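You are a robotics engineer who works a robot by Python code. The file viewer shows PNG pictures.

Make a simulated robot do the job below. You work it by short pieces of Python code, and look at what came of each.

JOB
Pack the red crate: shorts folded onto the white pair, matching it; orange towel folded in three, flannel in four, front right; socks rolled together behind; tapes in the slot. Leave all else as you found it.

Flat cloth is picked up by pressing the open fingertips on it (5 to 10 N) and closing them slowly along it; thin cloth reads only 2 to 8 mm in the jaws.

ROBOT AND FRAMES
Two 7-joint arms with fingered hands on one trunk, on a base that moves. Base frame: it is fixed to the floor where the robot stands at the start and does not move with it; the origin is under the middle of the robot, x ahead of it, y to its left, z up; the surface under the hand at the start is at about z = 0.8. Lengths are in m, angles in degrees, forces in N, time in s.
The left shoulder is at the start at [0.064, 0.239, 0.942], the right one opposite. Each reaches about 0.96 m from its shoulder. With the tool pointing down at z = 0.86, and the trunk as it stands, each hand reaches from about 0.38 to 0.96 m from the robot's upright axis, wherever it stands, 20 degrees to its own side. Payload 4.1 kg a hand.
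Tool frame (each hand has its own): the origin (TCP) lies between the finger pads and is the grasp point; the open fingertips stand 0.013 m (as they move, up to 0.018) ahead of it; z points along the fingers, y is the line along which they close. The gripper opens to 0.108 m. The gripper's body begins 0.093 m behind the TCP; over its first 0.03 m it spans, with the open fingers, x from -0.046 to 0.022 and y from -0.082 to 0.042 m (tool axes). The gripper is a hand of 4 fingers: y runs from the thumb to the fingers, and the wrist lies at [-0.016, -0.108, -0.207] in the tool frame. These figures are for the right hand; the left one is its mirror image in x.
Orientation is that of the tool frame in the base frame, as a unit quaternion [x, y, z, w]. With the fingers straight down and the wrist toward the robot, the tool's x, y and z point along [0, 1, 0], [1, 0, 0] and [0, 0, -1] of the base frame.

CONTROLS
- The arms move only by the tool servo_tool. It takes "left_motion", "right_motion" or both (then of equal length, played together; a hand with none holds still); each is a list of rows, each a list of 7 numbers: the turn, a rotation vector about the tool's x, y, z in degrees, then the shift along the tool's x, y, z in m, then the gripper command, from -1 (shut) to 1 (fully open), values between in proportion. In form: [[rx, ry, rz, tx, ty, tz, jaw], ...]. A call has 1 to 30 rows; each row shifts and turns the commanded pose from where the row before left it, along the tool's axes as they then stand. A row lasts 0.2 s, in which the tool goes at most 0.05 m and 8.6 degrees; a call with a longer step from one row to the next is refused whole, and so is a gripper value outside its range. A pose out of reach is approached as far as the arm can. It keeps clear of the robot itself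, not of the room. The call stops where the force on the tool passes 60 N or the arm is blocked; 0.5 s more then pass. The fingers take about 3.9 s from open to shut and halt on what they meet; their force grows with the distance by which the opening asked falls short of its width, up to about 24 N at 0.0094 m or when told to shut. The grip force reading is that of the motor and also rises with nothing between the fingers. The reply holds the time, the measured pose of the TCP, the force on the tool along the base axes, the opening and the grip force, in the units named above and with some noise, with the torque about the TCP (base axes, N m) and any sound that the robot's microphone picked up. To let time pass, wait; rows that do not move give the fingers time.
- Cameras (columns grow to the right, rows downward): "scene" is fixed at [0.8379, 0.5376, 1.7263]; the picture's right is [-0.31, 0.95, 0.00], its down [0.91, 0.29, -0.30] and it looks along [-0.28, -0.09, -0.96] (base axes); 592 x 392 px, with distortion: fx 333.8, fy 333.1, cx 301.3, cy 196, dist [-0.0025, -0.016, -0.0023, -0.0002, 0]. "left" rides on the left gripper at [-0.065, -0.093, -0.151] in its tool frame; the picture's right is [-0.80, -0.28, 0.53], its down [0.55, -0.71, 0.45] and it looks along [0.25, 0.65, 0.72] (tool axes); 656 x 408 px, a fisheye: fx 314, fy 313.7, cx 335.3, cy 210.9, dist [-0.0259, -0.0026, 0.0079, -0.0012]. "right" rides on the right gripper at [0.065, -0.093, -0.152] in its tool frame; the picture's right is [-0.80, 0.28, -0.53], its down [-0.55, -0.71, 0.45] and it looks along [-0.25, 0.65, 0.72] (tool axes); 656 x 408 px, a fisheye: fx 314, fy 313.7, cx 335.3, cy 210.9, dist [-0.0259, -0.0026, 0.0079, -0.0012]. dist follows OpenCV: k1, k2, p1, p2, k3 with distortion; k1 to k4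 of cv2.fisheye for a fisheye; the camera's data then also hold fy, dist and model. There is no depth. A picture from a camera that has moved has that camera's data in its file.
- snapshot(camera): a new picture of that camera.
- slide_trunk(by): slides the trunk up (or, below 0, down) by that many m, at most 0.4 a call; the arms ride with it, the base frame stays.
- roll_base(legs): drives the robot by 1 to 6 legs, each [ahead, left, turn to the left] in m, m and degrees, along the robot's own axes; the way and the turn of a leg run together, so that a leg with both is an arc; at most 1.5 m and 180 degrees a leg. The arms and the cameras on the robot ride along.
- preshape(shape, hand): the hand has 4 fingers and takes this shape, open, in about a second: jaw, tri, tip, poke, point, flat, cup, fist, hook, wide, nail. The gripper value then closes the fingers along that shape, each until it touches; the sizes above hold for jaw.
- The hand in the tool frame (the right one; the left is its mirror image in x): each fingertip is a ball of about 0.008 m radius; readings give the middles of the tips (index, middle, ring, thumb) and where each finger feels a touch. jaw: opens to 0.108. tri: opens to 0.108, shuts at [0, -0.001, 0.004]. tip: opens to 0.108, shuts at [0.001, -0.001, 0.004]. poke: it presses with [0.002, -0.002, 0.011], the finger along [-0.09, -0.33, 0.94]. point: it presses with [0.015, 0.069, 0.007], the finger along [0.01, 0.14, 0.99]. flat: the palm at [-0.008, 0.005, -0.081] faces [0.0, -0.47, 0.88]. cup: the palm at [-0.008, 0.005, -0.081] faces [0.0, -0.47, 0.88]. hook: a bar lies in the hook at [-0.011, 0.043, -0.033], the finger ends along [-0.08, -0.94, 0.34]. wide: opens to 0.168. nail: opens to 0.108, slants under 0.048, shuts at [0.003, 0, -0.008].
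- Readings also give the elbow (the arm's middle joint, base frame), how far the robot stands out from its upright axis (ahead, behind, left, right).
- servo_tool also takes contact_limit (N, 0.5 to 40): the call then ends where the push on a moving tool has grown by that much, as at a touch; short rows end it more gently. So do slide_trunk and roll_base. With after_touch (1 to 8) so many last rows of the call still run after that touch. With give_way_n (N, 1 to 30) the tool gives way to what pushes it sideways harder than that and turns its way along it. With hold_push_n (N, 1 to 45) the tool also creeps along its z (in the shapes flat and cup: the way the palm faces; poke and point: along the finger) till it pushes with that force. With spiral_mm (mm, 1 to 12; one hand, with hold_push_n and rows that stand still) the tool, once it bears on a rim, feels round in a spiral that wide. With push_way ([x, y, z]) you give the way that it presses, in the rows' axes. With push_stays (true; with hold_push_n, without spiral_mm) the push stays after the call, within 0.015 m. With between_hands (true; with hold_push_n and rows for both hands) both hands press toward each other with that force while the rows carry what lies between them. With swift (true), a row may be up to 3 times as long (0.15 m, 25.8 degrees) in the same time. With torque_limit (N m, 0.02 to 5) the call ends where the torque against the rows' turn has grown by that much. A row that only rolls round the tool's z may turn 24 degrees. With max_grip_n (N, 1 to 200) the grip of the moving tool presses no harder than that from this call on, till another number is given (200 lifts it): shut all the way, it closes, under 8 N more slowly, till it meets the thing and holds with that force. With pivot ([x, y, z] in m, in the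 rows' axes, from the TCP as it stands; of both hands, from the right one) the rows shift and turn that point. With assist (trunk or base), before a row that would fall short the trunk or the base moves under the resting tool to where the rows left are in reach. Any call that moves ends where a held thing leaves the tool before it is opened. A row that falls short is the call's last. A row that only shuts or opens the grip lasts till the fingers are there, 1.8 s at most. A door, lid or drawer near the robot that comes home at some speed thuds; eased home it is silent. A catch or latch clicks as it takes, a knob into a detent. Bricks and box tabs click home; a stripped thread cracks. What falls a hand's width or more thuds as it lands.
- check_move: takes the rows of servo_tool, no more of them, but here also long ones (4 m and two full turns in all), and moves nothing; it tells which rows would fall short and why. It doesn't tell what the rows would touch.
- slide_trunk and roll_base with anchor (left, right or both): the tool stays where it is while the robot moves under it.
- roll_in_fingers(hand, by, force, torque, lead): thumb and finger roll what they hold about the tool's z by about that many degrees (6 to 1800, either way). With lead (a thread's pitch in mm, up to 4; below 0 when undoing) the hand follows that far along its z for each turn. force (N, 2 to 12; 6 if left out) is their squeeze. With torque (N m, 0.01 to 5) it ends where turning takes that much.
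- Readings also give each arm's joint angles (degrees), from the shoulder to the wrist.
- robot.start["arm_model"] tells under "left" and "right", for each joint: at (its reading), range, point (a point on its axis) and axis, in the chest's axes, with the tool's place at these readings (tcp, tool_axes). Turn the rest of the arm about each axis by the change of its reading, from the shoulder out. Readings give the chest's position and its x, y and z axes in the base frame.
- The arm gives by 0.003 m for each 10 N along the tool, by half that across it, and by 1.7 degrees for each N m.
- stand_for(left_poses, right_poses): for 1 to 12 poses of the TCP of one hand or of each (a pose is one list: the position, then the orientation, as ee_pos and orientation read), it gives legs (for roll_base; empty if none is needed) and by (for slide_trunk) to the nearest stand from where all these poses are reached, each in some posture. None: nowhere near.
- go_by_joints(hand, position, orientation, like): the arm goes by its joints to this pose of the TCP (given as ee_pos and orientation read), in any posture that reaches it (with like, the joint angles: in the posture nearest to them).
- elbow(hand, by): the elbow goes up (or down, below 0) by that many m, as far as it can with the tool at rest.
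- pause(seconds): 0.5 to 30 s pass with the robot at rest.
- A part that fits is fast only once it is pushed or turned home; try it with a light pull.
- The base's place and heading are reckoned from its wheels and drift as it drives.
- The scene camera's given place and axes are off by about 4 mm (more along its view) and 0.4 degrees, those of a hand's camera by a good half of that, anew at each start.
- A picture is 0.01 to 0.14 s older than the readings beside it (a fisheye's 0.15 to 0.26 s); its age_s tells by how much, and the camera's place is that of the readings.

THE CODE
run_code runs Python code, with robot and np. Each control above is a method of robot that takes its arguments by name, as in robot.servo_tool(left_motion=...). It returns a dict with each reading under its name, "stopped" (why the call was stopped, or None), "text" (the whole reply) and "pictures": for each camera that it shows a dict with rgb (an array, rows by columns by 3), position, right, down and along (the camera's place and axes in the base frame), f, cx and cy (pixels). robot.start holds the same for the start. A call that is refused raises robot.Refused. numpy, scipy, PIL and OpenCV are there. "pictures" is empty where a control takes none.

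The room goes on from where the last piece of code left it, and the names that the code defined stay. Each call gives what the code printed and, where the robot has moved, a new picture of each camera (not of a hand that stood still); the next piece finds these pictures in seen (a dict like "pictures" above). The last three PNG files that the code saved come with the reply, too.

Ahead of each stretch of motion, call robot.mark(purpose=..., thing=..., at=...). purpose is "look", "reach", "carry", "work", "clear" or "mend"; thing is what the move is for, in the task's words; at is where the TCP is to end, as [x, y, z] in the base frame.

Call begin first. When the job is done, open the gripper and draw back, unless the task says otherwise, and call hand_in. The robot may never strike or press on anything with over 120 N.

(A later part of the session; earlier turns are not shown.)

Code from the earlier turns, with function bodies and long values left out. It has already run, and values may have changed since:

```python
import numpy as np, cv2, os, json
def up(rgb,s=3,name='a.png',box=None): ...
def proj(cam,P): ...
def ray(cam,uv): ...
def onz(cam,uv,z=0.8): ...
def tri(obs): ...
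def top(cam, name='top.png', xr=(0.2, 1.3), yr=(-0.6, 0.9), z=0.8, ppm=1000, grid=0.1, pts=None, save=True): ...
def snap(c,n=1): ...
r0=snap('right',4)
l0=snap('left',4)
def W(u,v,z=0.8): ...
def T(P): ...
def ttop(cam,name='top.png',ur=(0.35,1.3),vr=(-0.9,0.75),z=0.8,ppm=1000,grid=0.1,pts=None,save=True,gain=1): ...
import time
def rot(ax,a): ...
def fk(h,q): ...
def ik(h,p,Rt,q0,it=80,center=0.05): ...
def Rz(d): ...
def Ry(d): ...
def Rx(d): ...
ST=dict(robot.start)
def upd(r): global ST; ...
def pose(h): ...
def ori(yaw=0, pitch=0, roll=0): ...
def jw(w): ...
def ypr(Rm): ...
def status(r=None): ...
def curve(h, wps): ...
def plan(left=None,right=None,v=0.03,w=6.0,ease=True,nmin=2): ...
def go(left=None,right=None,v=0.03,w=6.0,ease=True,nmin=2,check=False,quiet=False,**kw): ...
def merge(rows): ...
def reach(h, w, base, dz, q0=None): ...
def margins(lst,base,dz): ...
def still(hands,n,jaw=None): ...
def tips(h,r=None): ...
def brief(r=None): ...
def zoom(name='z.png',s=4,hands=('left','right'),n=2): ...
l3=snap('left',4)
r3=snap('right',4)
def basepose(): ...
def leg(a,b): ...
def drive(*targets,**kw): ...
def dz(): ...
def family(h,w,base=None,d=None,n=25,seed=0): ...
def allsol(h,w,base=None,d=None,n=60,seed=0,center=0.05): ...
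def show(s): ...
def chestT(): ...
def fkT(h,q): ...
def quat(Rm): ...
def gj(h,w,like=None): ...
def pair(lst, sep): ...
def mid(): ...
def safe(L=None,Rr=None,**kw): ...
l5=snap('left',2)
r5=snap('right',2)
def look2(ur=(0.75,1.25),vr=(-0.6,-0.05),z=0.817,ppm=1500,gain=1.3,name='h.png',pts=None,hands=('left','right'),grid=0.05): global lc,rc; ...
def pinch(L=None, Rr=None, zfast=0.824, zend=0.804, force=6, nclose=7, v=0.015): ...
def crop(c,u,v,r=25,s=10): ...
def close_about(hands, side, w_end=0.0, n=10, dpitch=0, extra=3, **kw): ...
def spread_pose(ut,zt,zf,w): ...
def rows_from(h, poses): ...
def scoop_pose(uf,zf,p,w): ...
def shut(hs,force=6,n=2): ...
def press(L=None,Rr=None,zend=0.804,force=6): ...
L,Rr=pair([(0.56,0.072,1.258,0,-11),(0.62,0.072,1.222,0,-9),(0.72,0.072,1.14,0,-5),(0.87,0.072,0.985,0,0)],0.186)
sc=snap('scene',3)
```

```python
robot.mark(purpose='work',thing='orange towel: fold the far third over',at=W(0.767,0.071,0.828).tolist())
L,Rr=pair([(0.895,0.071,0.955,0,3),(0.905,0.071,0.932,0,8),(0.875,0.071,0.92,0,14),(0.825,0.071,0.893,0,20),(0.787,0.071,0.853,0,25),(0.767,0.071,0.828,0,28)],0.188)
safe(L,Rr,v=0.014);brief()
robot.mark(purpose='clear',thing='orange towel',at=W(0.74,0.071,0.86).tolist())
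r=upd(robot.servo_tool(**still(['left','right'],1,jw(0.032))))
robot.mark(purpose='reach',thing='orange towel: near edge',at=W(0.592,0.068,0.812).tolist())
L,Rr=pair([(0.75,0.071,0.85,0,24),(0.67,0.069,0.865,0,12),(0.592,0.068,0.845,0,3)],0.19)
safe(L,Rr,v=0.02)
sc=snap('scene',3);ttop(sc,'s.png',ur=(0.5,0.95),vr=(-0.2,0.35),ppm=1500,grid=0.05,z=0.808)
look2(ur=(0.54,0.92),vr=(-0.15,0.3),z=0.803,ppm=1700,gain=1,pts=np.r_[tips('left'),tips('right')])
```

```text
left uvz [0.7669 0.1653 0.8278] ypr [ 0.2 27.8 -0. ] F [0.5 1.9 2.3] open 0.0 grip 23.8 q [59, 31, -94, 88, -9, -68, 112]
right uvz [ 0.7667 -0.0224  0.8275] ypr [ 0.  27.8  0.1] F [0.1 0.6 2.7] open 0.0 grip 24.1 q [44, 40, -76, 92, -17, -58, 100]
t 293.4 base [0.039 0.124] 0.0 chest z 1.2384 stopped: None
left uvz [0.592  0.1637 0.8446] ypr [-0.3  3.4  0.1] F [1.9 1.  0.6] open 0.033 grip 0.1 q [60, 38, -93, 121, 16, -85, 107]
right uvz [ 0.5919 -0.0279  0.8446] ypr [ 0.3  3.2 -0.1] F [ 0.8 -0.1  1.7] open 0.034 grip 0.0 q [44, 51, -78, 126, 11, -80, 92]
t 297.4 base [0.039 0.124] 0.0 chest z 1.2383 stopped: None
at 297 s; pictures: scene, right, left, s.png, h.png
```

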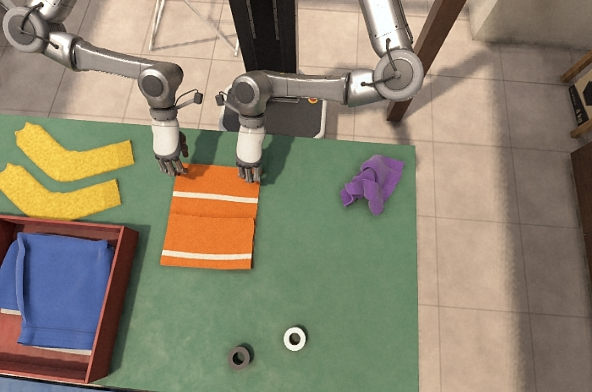

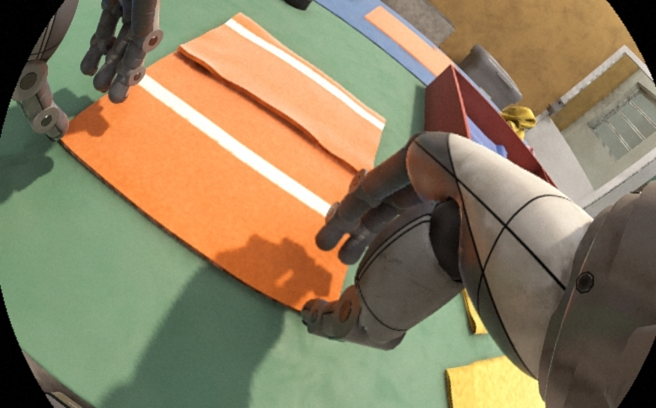

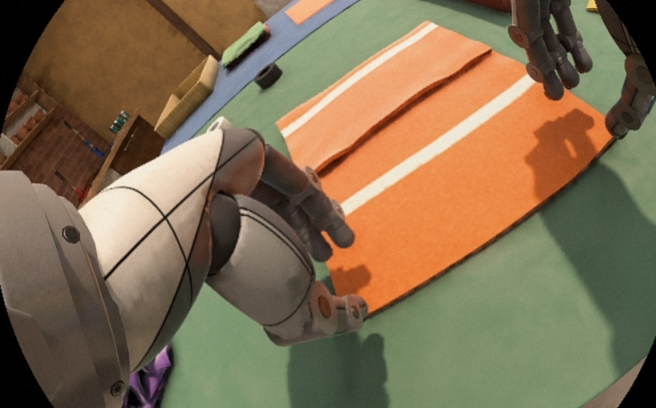

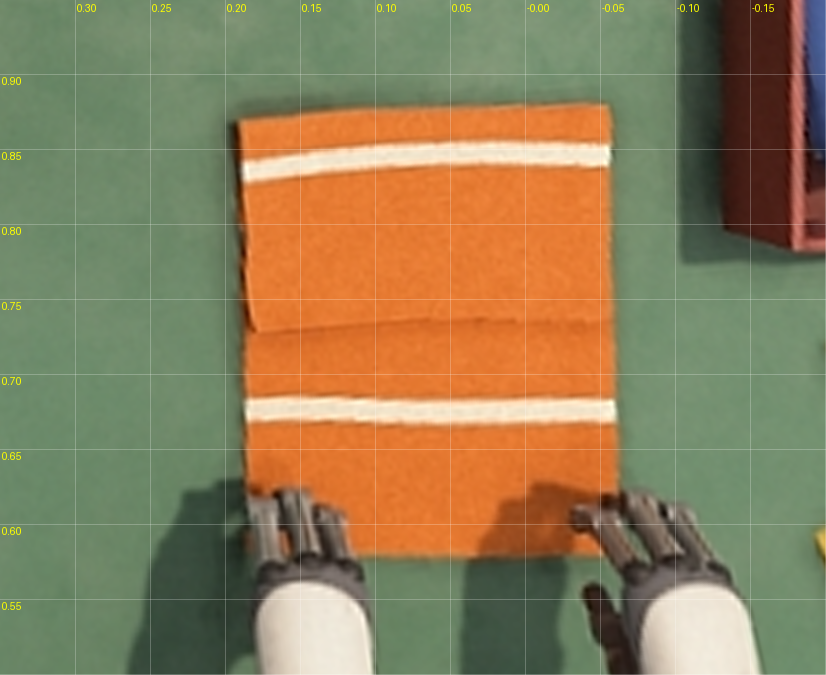

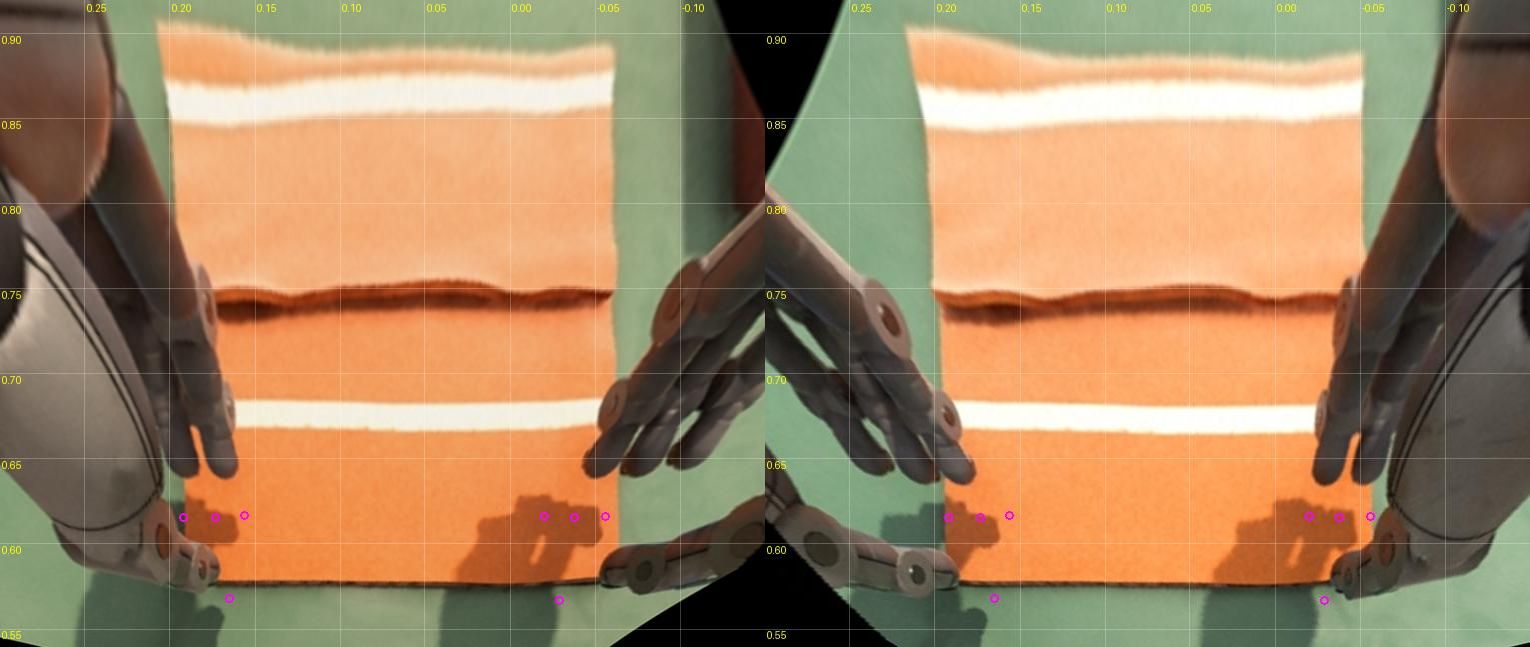

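```python
L,Rr=pair([(0.593,0.068,0.824,0,3)],0.19);safe(L,Rr,v=0.012,quiet=True)
hs=press((0.593,0.163,0,3,0),(0.593,-0.027,0,3,0),force=6)
shut(hs,6)
sc=snap('scene',3);ttop(sc,'s0.png',ur=(0.5,0.95),vr=(-0.2,0.35),ppm=1300,grid=0.05,z=0.808)
robot.mark(purpose='work',thing='orange towel: fold the near third over',at=W(0.835,0.07,0.838).tolist())
L,Rr=pair([(0.602,0.068,0.85,0,2),(0.65,0.068,0.902,0,-3)],0.19)
safe(L,Rr,v=0.016);brief()
if min(ST['left_finger_force'],ST['right_finger_force'])>15:
    L,Rr=pair([(0.715,0.069,0.93,0,-10),(0.78,0.07,0.908,0,-16)],0.19)
    safe(L,Rr,v=0.016);brief()
sc=snap('scene',3);ttop(sc,'s.png',ur=(0.5,0.95),vr=(-0.2,0.35),ppm=1300,grid=0.05,z=0.808)
```

```text
left tips [[0.6163, 0.1551, 0.8111], [0.6166, 0.1733, 0.8113], [0.6163, 0.1915, 0.8146], [0.5678, 0.165, 0.8121]]
right tips [[0.6166, -0.0187, 0.8106], [0.6159, -0.037, 0.8115], [0.6166, -0.0556, 0.8158], [0.5675, -0.0282, 0.809]]
   left_mean force: [0.54, 1.15, 4.55]
   right_mean force: [0.13, 0.31, 5.3]
   right_touch: [-, -, -, [0.0026, -0.0278, 0.013]]
left uvz [0.5934 0.163  0.8152] ypr [ 0.2  3.  -0.3] F [3.4 0.  6.3] open 0.0 grip 23.9 q [58, 37, -94, 117, 14, -83, 107]
right uvz [ 0.593  -0.0263  0.8155] ypr [0.1 3.1 0.1] F [-0.2 -0.6  6. ] open 0.0 grip 23.3 q [42, 49, -80, 122, 8, -77, 92]
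t 304.2 base [0.039 0.124] 0.0 chest z 1.2376 stopped: None
   left_mean force: [3.26, 0.83, 6.44]
   right_mean force: [-0.01, -0.55, 5.99]
left uvz [0.6496 0.1629 0.8989] ypr [ 0.  -3.2  0.2] F [ 0.1 -0.8 -1.2] open 0.0 grip 24.2 q [68, 40, -85, 115, 35, -80, 97]
right uvz [ 0.6504 -0.0272  0.9002] ypr [ 0.2 -3.2  0.1] F [0.5 0.4 1.4] open 0.0 grip 24.1 q [54, 51, -72, 121, 32, -79, 84]
t 306.5 base [0.039 0.124] 0.0 chest z 1.2388 stopped: None
left uvz [0.7805 0.165  0.9084] ypr [ -0.1 -15.9  -0.2] F [ 2.9 -2.1 -0.9] open 0.0 grip 24.3 q [76, 31, -81, 80, 63, -69, 70]
right uvz [ 0.7803 -0.0252  0.9087] ypr [ -0.  -15.9   0.1] F [-0.9  1.5  1.6] open 0.0 grip 23.7 q [67, 40, -70, 86, 58, -73, 61]
t 309.2 base [0.039 0.124] 0.0 chest z 1.2376 stopped: None
at 309 s; pictures: scene, right, left, s0.png, s.png
```

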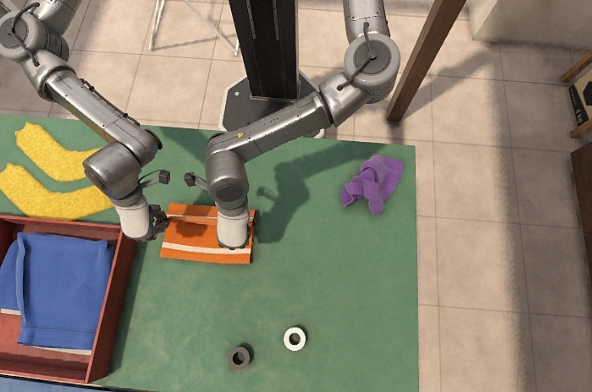

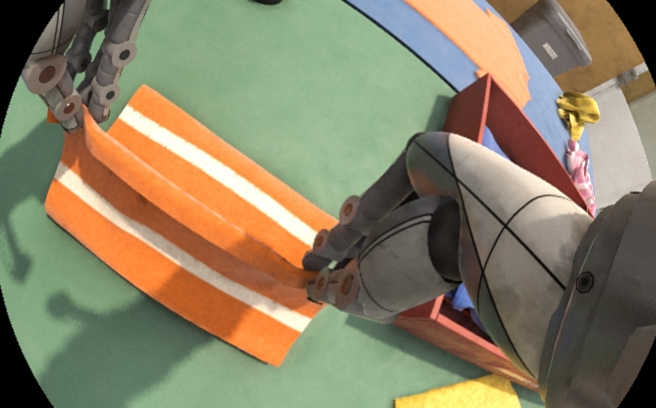

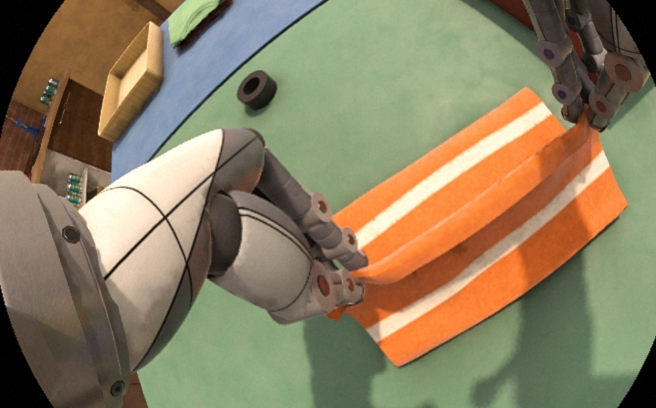

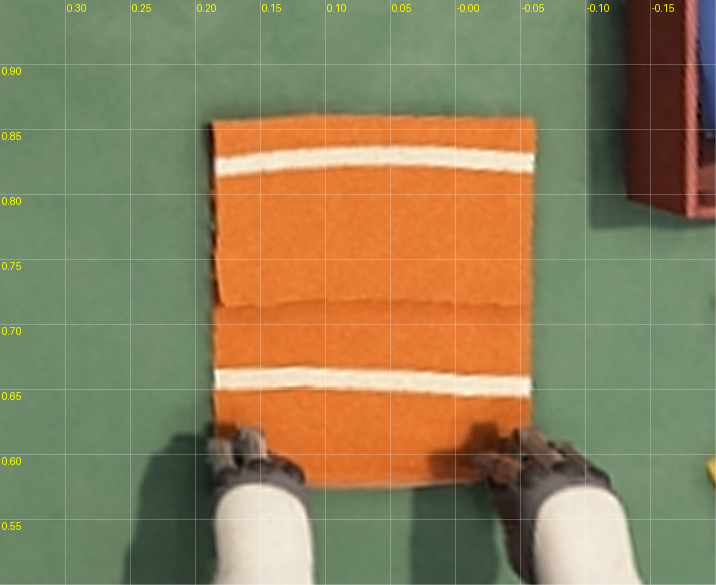

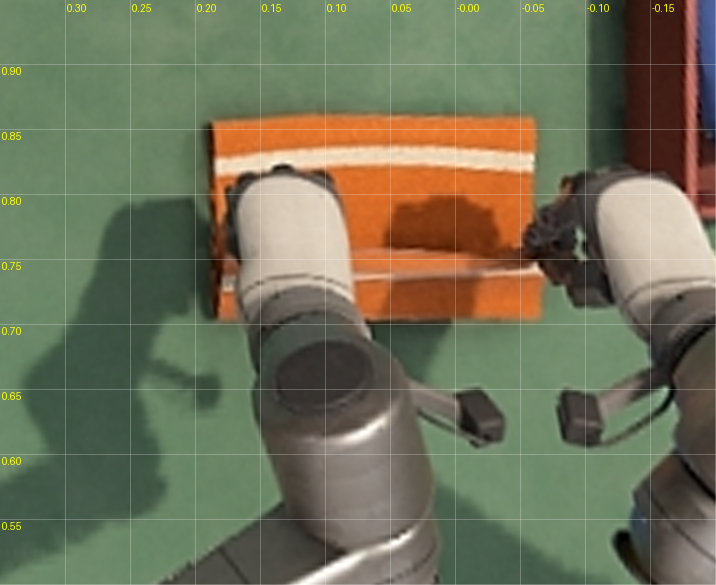

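```python
L,Rr=pair([(0.806,0.071,0.872,0,-22),(0.821,0.071,0.841,0,-26)],0.19)
safe(L,Rr,v=0.014)
robot.mark(purpose='clear',thing='orange towel',at=W(0.84,0.071,0.88).tolist())
r=upd(robot.servo_tool(**still(['left','right'],1,jw(0.035))))
L,Rr=pair([(0.832,0.071,0.86,0,-20),(0.838,0.071,0.88,0,-5)],0.19)
safe([x+(0.05,) for x in L],[x+(0.05,) for x in Rr],v=0.015)
sc=snap('scene',3);ttop(sc,'s.png',ur=(0.6,0.95),vr=(-0.2,0.35),ppm=1500,grid=0.05,z=0.815)
look2(ur=(0.66,0.92),vr=(-0.12,0.26),z=0.815,ppm=2100,gain=1,pts=np.r_[tips('left'),tips('right')])
```

```text
left uvz [0.8244 0.1647 0.8401] ypr [  0.1 -25.8   0. ] F [ 2.1 -2.6 -0.4] open 0.0 grip 24.0 q [77, 11, -79, 35, 78, -66, 41]
right uvz [ 0.8209 -0.0255  0.8405] ypr [ -0.2 -26.   -0. ] F [-1.4  2.5  1.2] open 0.0 grip 24.0 q [70, 24, -70, 51, 70, -70, 41]
t 312.2 base [0.039 0.124] 0.0 chest z 1.2376 stopped: None
left uvz [0.8347 0.167  0.8809] ypr [ 0.1 -5.1 -0.1] F [ 1.4 -0.7  0.5] open 0.0479 grip 0.0 q [74, 27, -84, 72, 51, -59, 73]
right uvz [ 0.8373 -0.023   0.8801] ypr [-0.2 -5.2 -0.2] F [-0.8 -0.5  0.6] open 0.0473 grip 0.0 q [66, 36, -73, 76, 47, -62, 63]
t 315.6 base [0.039 0.124] 0.0 chest z 1.2383 stopped: None
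at 316 s; pictures: scene, right, left, s.png, h.png
```

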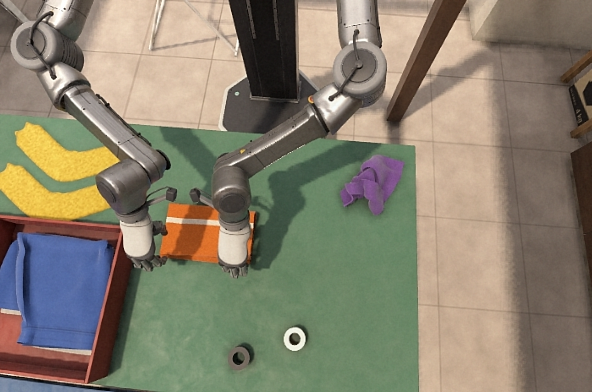

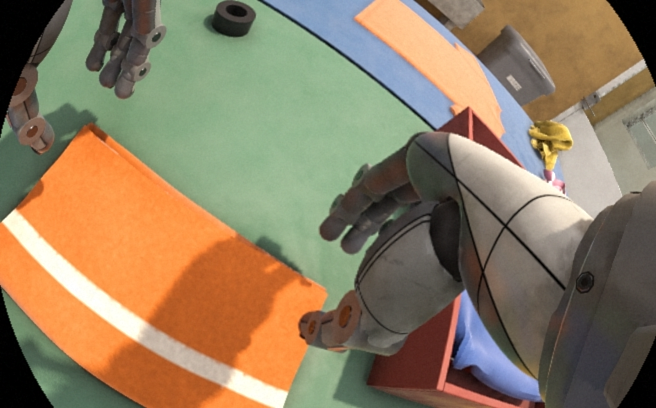

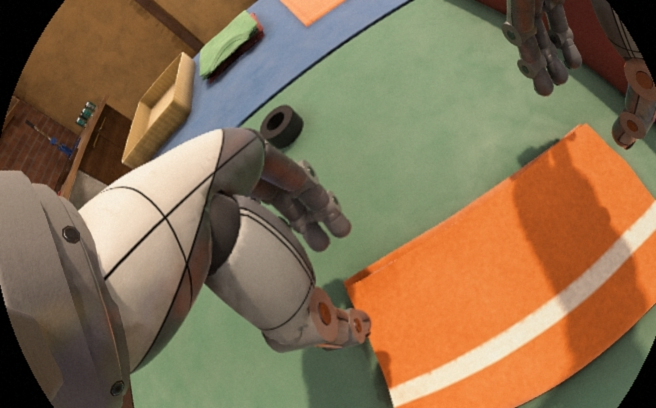

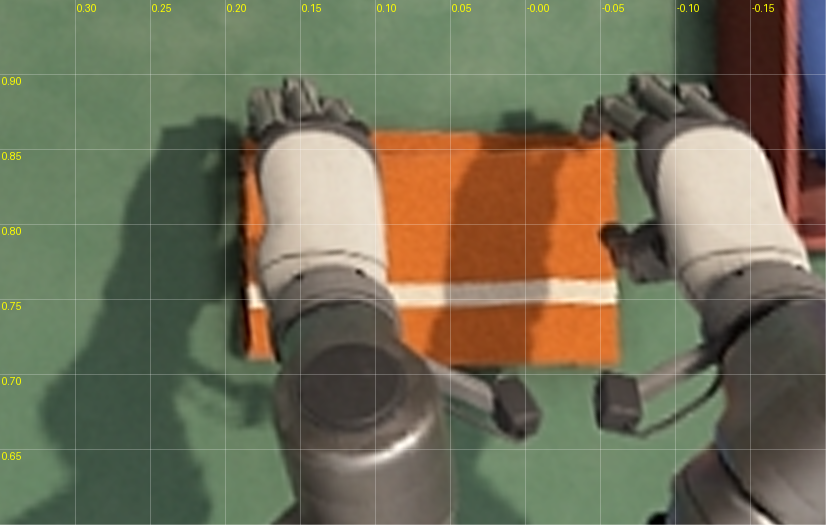

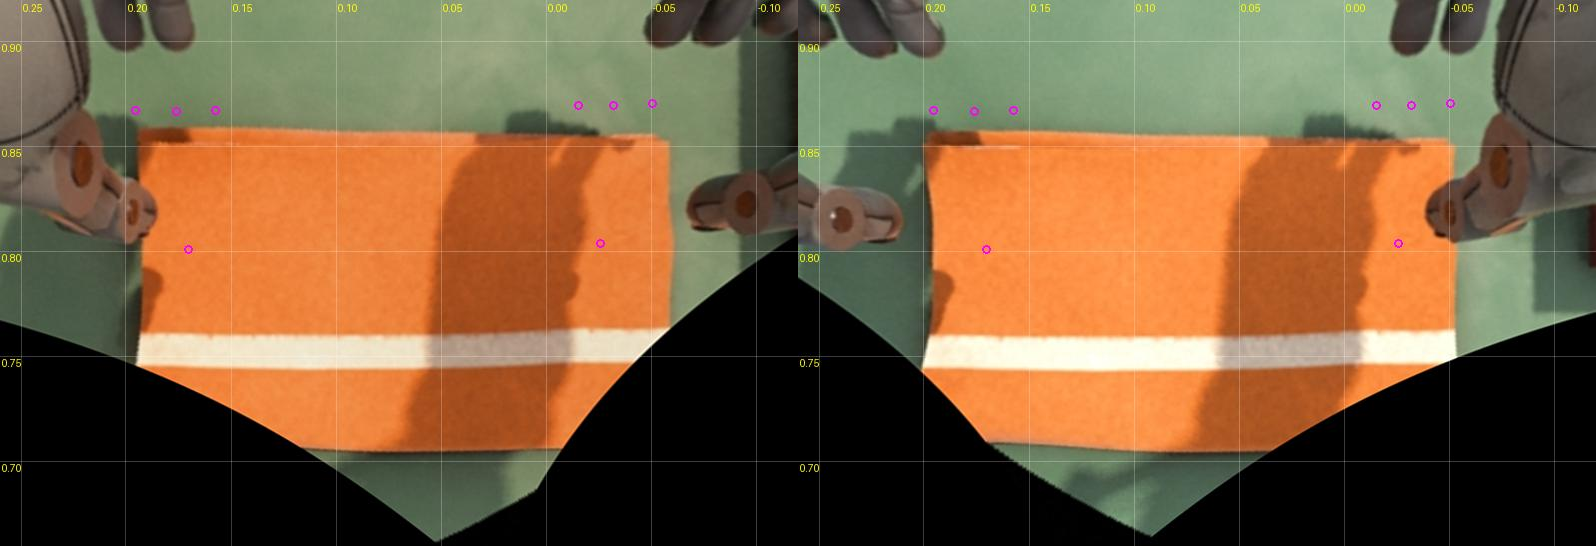

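```python
robot.mark(purpose='reach',thing='orange towel (folded)',at=W(0.834,0.069,0.817).tolist())
L,Rr=pair([(0.834,0.069,0.83,0,-5)],0.18);safe([x+(0.052,) for x in L],[x+(0.052,) for x in Rr],v=0.014,quiet=True)
hs=press((0.834,0.159,0,-5,0),(0.834,-0.021,0,-5,0),force=7)
r=upd(robot.servo_tool(**still(hs,3,-1),hold_push_n=7));status();brief()
zoom('z0.png')
if not r['stopped'] and min(ST['left_finger_force'],ST['right_finger_force'])>15:
    robot.mark(purpose='carry',thing='orange towel (folded)',at=W(0.94,-0.63,0.835).tolist())
    L,Rr=pair([(0.825,0.069,0.87,0,0),(0.79,0.069,0.95,0,5)],0.18)
    safe(L,Rr,v=0.014);brief()
sc=snap('scene',3);up(sc['rgb'],7,'s.png',box=(110,170,290,290))
```

```text
left tips [[0.8663, 0.1496, 0.8094], [0.8668, 0.1691, 0.8078], [0.8682, 0.188, 0.8119], [0.7997, 0.1621, 0.8168]]
right tips [[0.8663, -0.0127, 0.8076], [0.867, -0.0294, 0.8085], [0.8673, -0.0484, 0.8126], [0.7992, -0.0239, 0.8164]]
   left_mean force: [1.58, 0.25, 4.51]
   right_mean force: [0.21, 0.13, 4.41]
left uvz [0.8339 0.1587 0.818 ] ypr [-0.2 -5.  -0. ] F [ 2.9 -0.4  9.8] open 0.0156 grip 23.7 q [70, 22, -87, 63, 48, -54, 73]
right uvz [ 0.833  -0.0202  0.8169] ypr [ 0.2 -5.1  0.3] F [0.1 0.3 8.2] open 0.016 grip 24.0 q [61, 32, -74, 70, 43, -56, 63]
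t 322.5 base [0.039 0.124] 0.0 chest z 1.2386 stopped: None
   left_mean force: [1.15, 0.4, 7.91]
   right_mean force: [-1.21, -0.17, 7.1]
left uvz [0.789  0.1588 0.9455] ypr [-0.2  5.   0.2] F [ 2.2 -1.7  0.2] open 0.0 grip 23.6 q [74, 36, -84, 94, 36, -69, 88]
right uvz [ 0.7899 -0.0206  0.945 ] ypr [ 0.   5.  -0.2] F [-0.1  4.1 -0.6] open 0.0041 grip 23.6 q [62, 44, -69, 99, 32, -70, 75]
t 325.6 base [0.039 0.124] 0.0 chest z 1.2393 stopped: None
at 326 s; pictures: scene, right, left, z0.png, s.png
```

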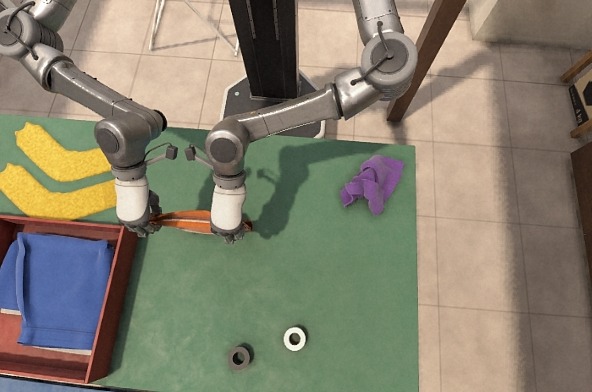

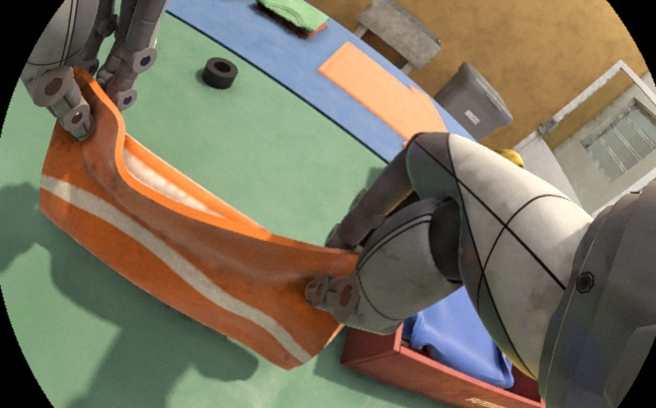

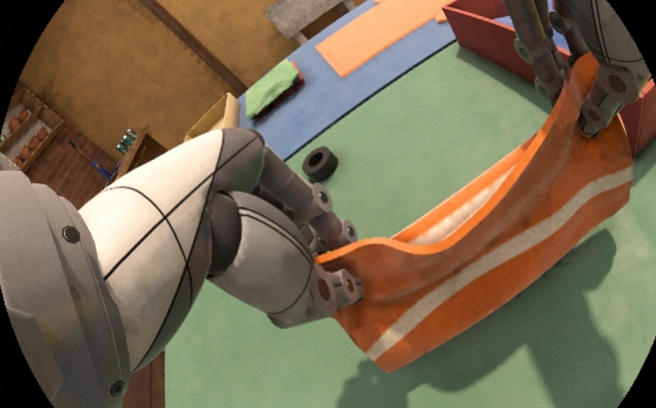

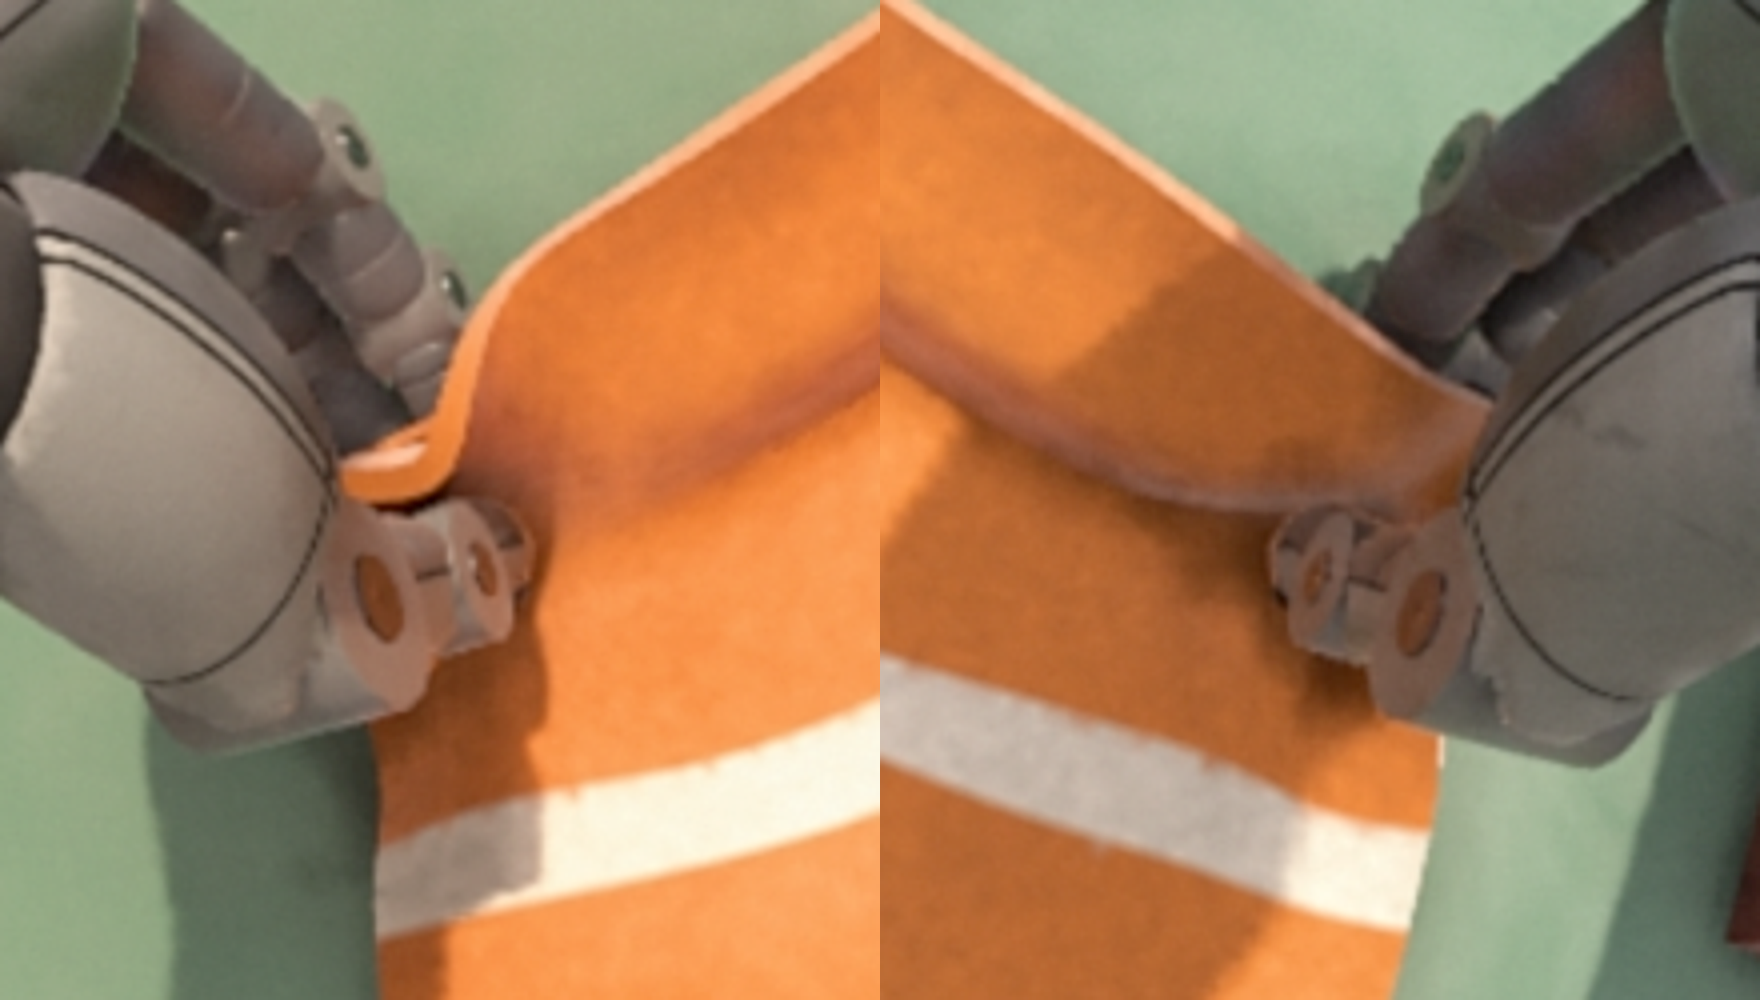

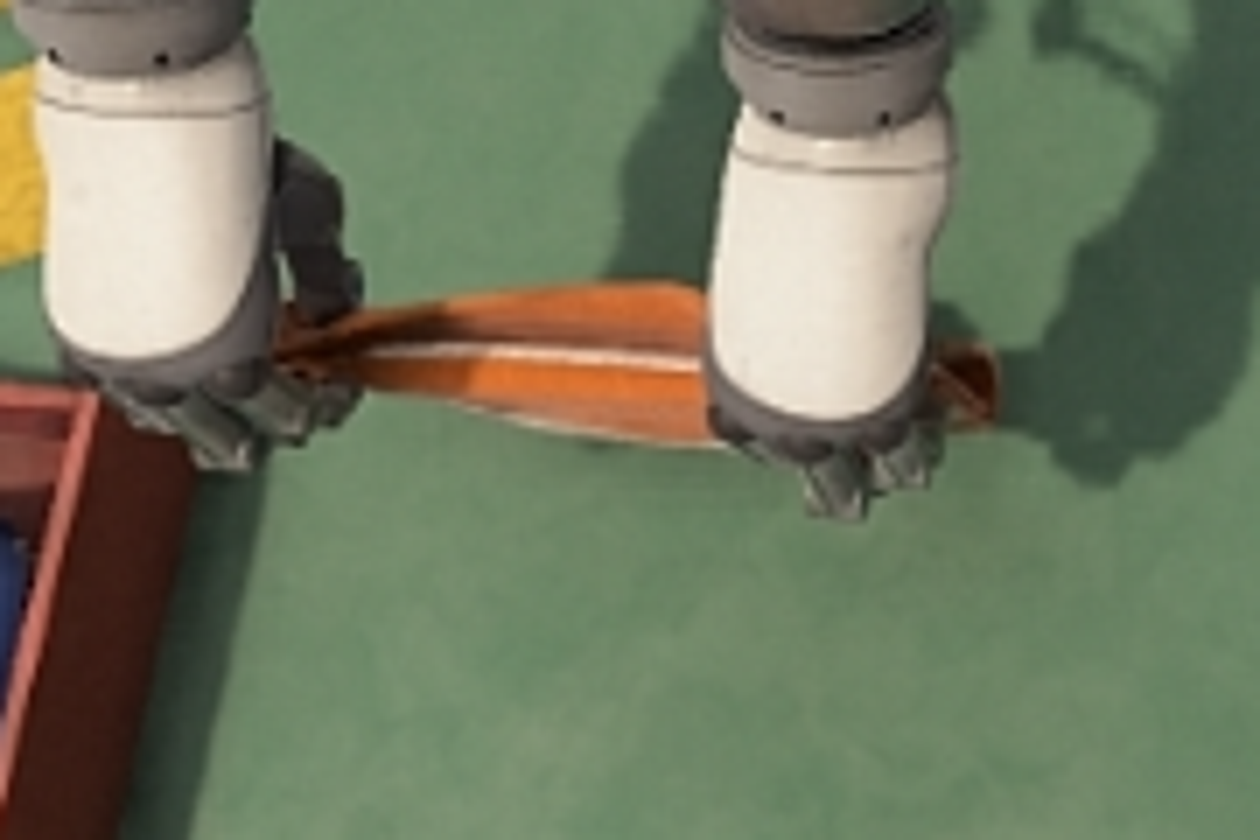

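```python
import inspect
print(status())
sc=snap('scene',3)
up(sc['rgb'],2,'s.png')
```

```text
left uvz [0.789  0.1588 0.9455] ypr [-0.2  5.   0.2] F [ 2.2 -1.7  0.2] open 0.0 grip 23.6 q [74, 36, -84, 94, 36, -69, 88]
right uvz [ 0.7899 -0.0206  0.945 ] ypr [ 0.   5.  -0.2] F [-0.1  4.1 -0.6] open 0.0041 grip 23.6 q [62, 44, -69, 99, 32, -70, 75]
t 325.6 base [0.039 0.124] 0.0 chest z 1.2393 stopped: None
None
at 326 s; pictures: s.png
```

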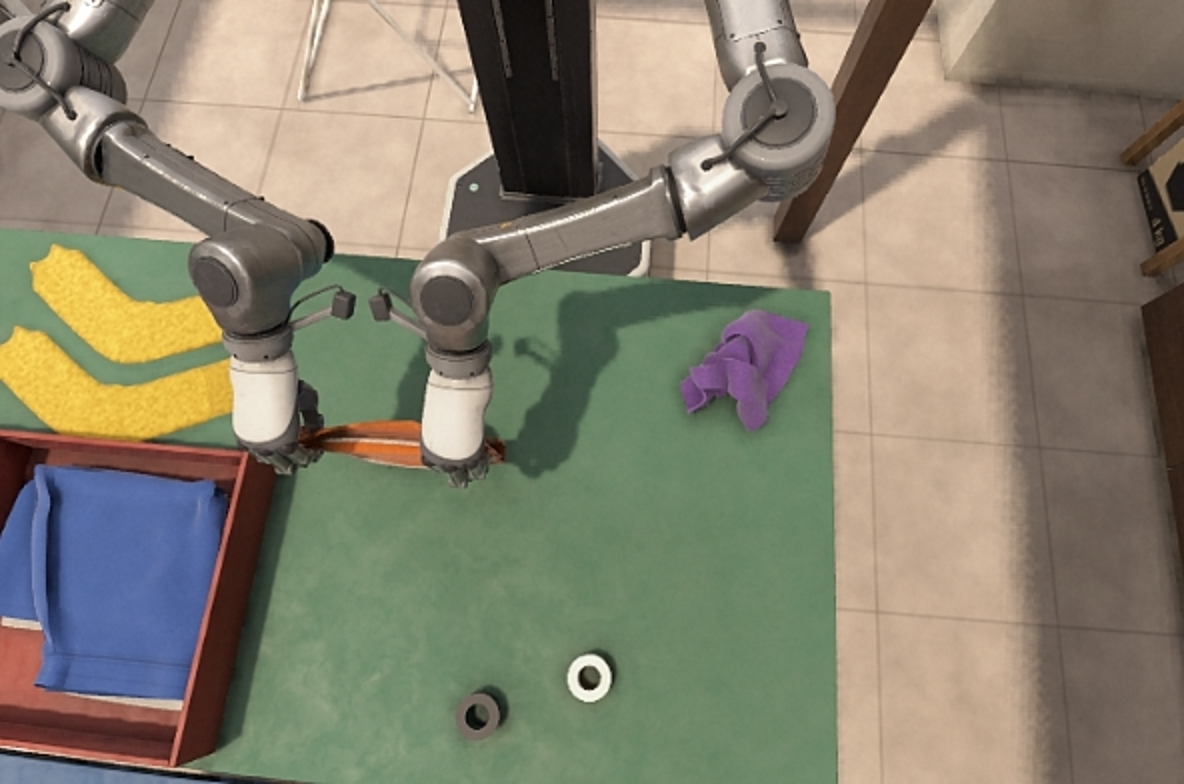

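```python
lc=snap('left',2); rc=snap('right',2)
from PIL import Image
im=np.vstack([lc['rgb'],rc['rgb']])
up(im,1.6,'h.png')
print({k:v for k,v in ST.items() if k not in ('pictures','text')})
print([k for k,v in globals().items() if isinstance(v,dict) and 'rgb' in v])
```

```text
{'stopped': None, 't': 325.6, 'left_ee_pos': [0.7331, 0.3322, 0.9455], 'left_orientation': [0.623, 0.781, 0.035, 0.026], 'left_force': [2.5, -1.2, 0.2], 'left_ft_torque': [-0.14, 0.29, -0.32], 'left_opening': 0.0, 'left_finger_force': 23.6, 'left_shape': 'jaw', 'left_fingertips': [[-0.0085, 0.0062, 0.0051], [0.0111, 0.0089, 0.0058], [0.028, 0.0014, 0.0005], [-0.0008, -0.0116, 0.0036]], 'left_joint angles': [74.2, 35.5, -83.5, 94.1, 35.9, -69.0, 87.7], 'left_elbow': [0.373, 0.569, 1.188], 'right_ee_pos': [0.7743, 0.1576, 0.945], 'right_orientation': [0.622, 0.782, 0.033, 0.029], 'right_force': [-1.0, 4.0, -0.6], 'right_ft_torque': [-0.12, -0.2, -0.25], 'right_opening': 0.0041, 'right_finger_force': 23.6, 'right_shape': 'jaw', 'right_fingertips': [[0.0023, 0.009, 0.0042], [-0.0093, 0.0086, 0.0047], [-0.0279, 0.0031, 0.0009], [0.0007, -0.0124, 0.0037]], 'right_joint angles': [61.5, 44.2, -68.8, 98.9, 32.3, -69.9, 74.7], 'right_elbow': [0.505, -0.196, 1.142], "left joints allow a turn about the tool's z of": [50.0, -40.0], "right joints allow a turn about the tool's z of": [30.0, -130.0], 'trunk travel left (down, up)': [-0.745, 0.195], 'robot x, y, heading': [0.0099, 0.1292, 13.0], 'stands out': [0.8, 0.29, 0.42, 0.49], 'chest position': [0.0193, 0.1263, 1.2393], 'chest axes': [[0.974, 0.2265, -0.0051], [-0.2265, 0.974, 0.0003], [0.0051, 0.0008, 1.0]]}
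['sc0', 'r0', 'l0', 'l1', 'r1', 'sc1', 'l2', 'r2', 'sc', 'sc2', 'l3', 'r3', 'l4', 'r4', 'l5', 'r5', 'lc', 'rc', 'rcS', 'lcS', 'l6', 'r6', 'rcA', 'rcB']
at 326 s; pictures: h.png
```

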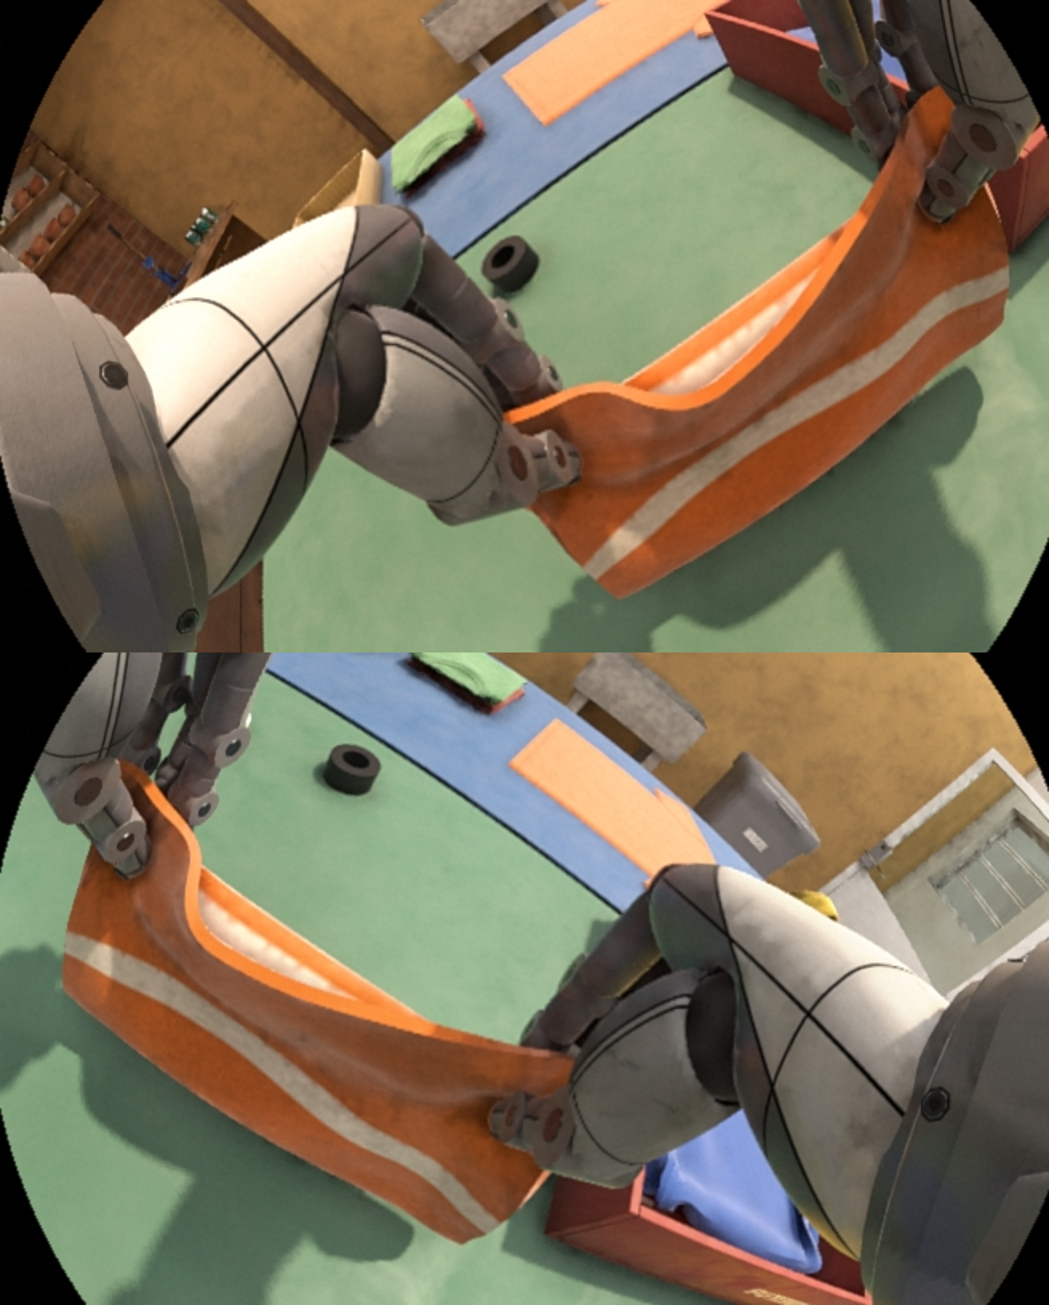

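```python
im=np.vstack([np.hstack([l0['rgb'],r0['rgb']]),np.hstack([l3['rgb'],r3['rgb']]),np.hstack([l5['rgb'],r5['rgb']])])
up(im,1.3,'h.png')
for n in ['l0','r0','l3','r3','l5','r5']:
    print(n,T(np.array(globals()[n]['position'])).round(2))
```

```text
l0 [0.4  0.4  1.09]
r0 [0.48 0.06 1.16]
l3 [ 0.82 -0.13  1.25]
r3 [ 0.91 -0.24  1.25]
l5 [ 0.87 -0.27  1.13]
r5 [ 0.87 -0.33  1.13]
at 326 s; pictures: h.png
```

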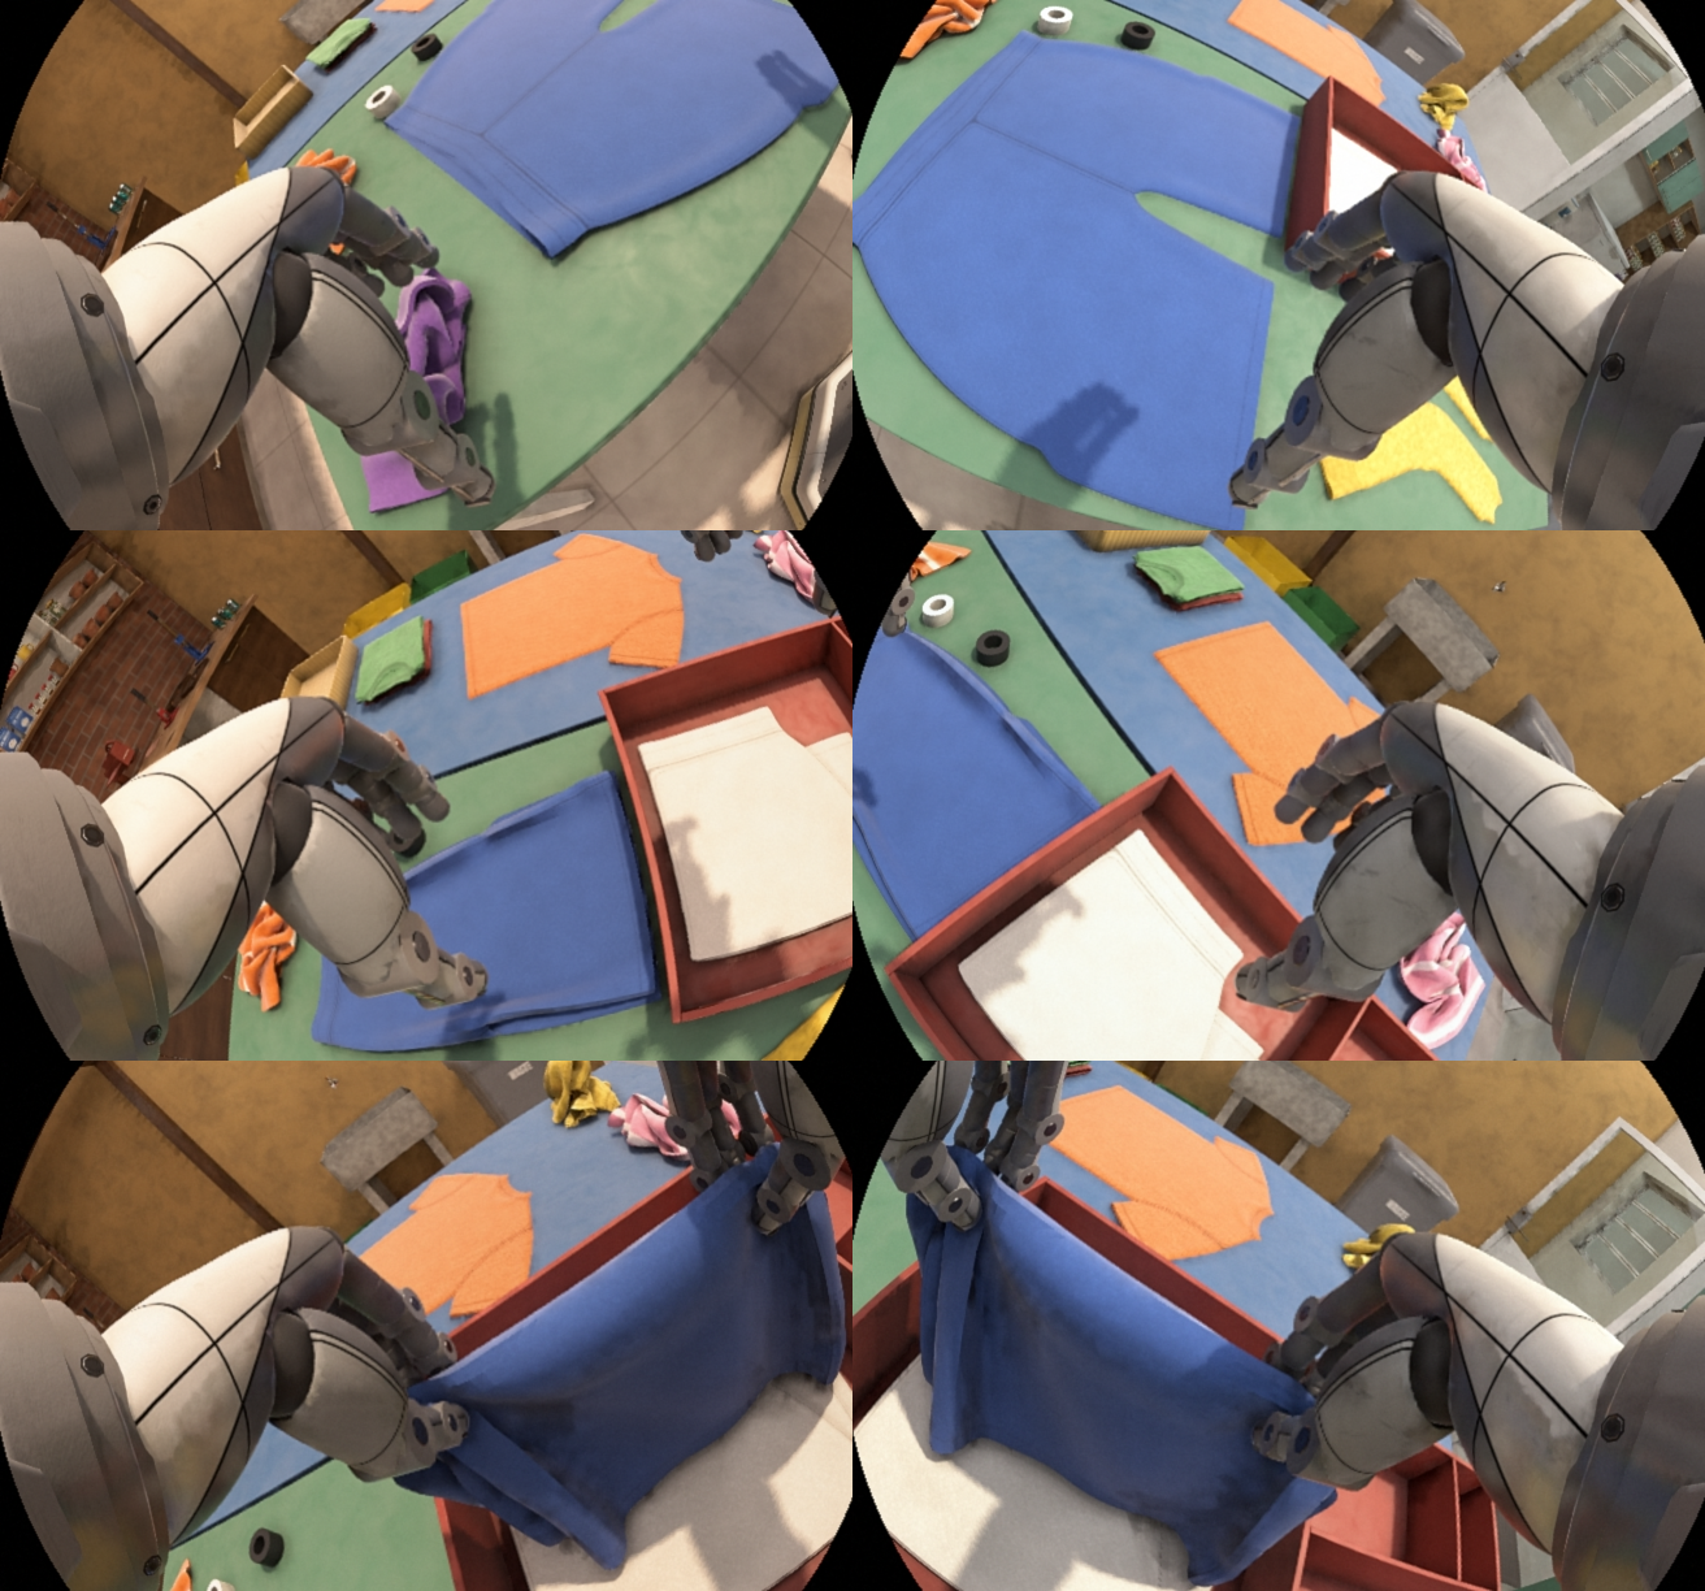

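```python
L,Rr=pair([(0.73,0.05,1.05,0,3)],0.18)
print(go(L,Rr,check=True))
for base in [(0.16,-0.555,0),(0.2,-0.555,0),(0.2,-0.6,0)]:
    L,Rr=pair([(0.84,-0.63,1.05,0,3),(0.83,-0.63,0.94,0,3),(0.94,-0.63,0.835,0,12)],0.18)
    try:
        print(base, margins([('left',w) for w in L]+[('right',w) for w in Rr],base,0.3))
    except Exception as e:
        print('err',e)
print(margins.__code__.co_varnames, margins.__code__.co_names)
```

```text
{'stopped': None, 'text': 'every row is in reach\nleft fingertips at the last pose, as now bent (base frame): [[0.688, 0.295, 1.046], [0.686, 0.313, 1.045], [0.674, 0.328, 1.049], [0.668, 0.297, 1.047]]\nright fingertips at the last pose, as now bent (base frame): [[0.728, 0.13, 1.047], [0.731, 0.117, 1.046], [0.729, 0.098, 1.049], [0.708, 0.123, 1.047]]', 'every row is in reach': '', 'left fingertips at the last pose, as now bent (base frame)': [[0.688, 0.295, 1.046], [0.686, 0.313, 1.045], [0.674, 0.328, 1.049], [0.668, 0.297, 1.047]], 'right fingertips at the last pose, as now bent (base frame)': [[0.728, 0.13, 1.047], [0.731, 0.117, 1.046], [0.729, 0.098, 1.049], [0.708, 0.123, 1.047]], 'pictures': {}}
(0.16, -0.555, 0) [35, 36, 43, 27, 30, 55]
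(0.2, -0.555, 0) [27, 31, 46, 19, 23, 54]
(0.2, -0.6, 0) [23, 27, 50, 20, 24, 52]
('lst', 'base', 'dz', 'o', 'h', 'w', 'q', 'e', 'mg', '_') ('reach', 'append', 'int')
at 326 s; pictures: scene
```

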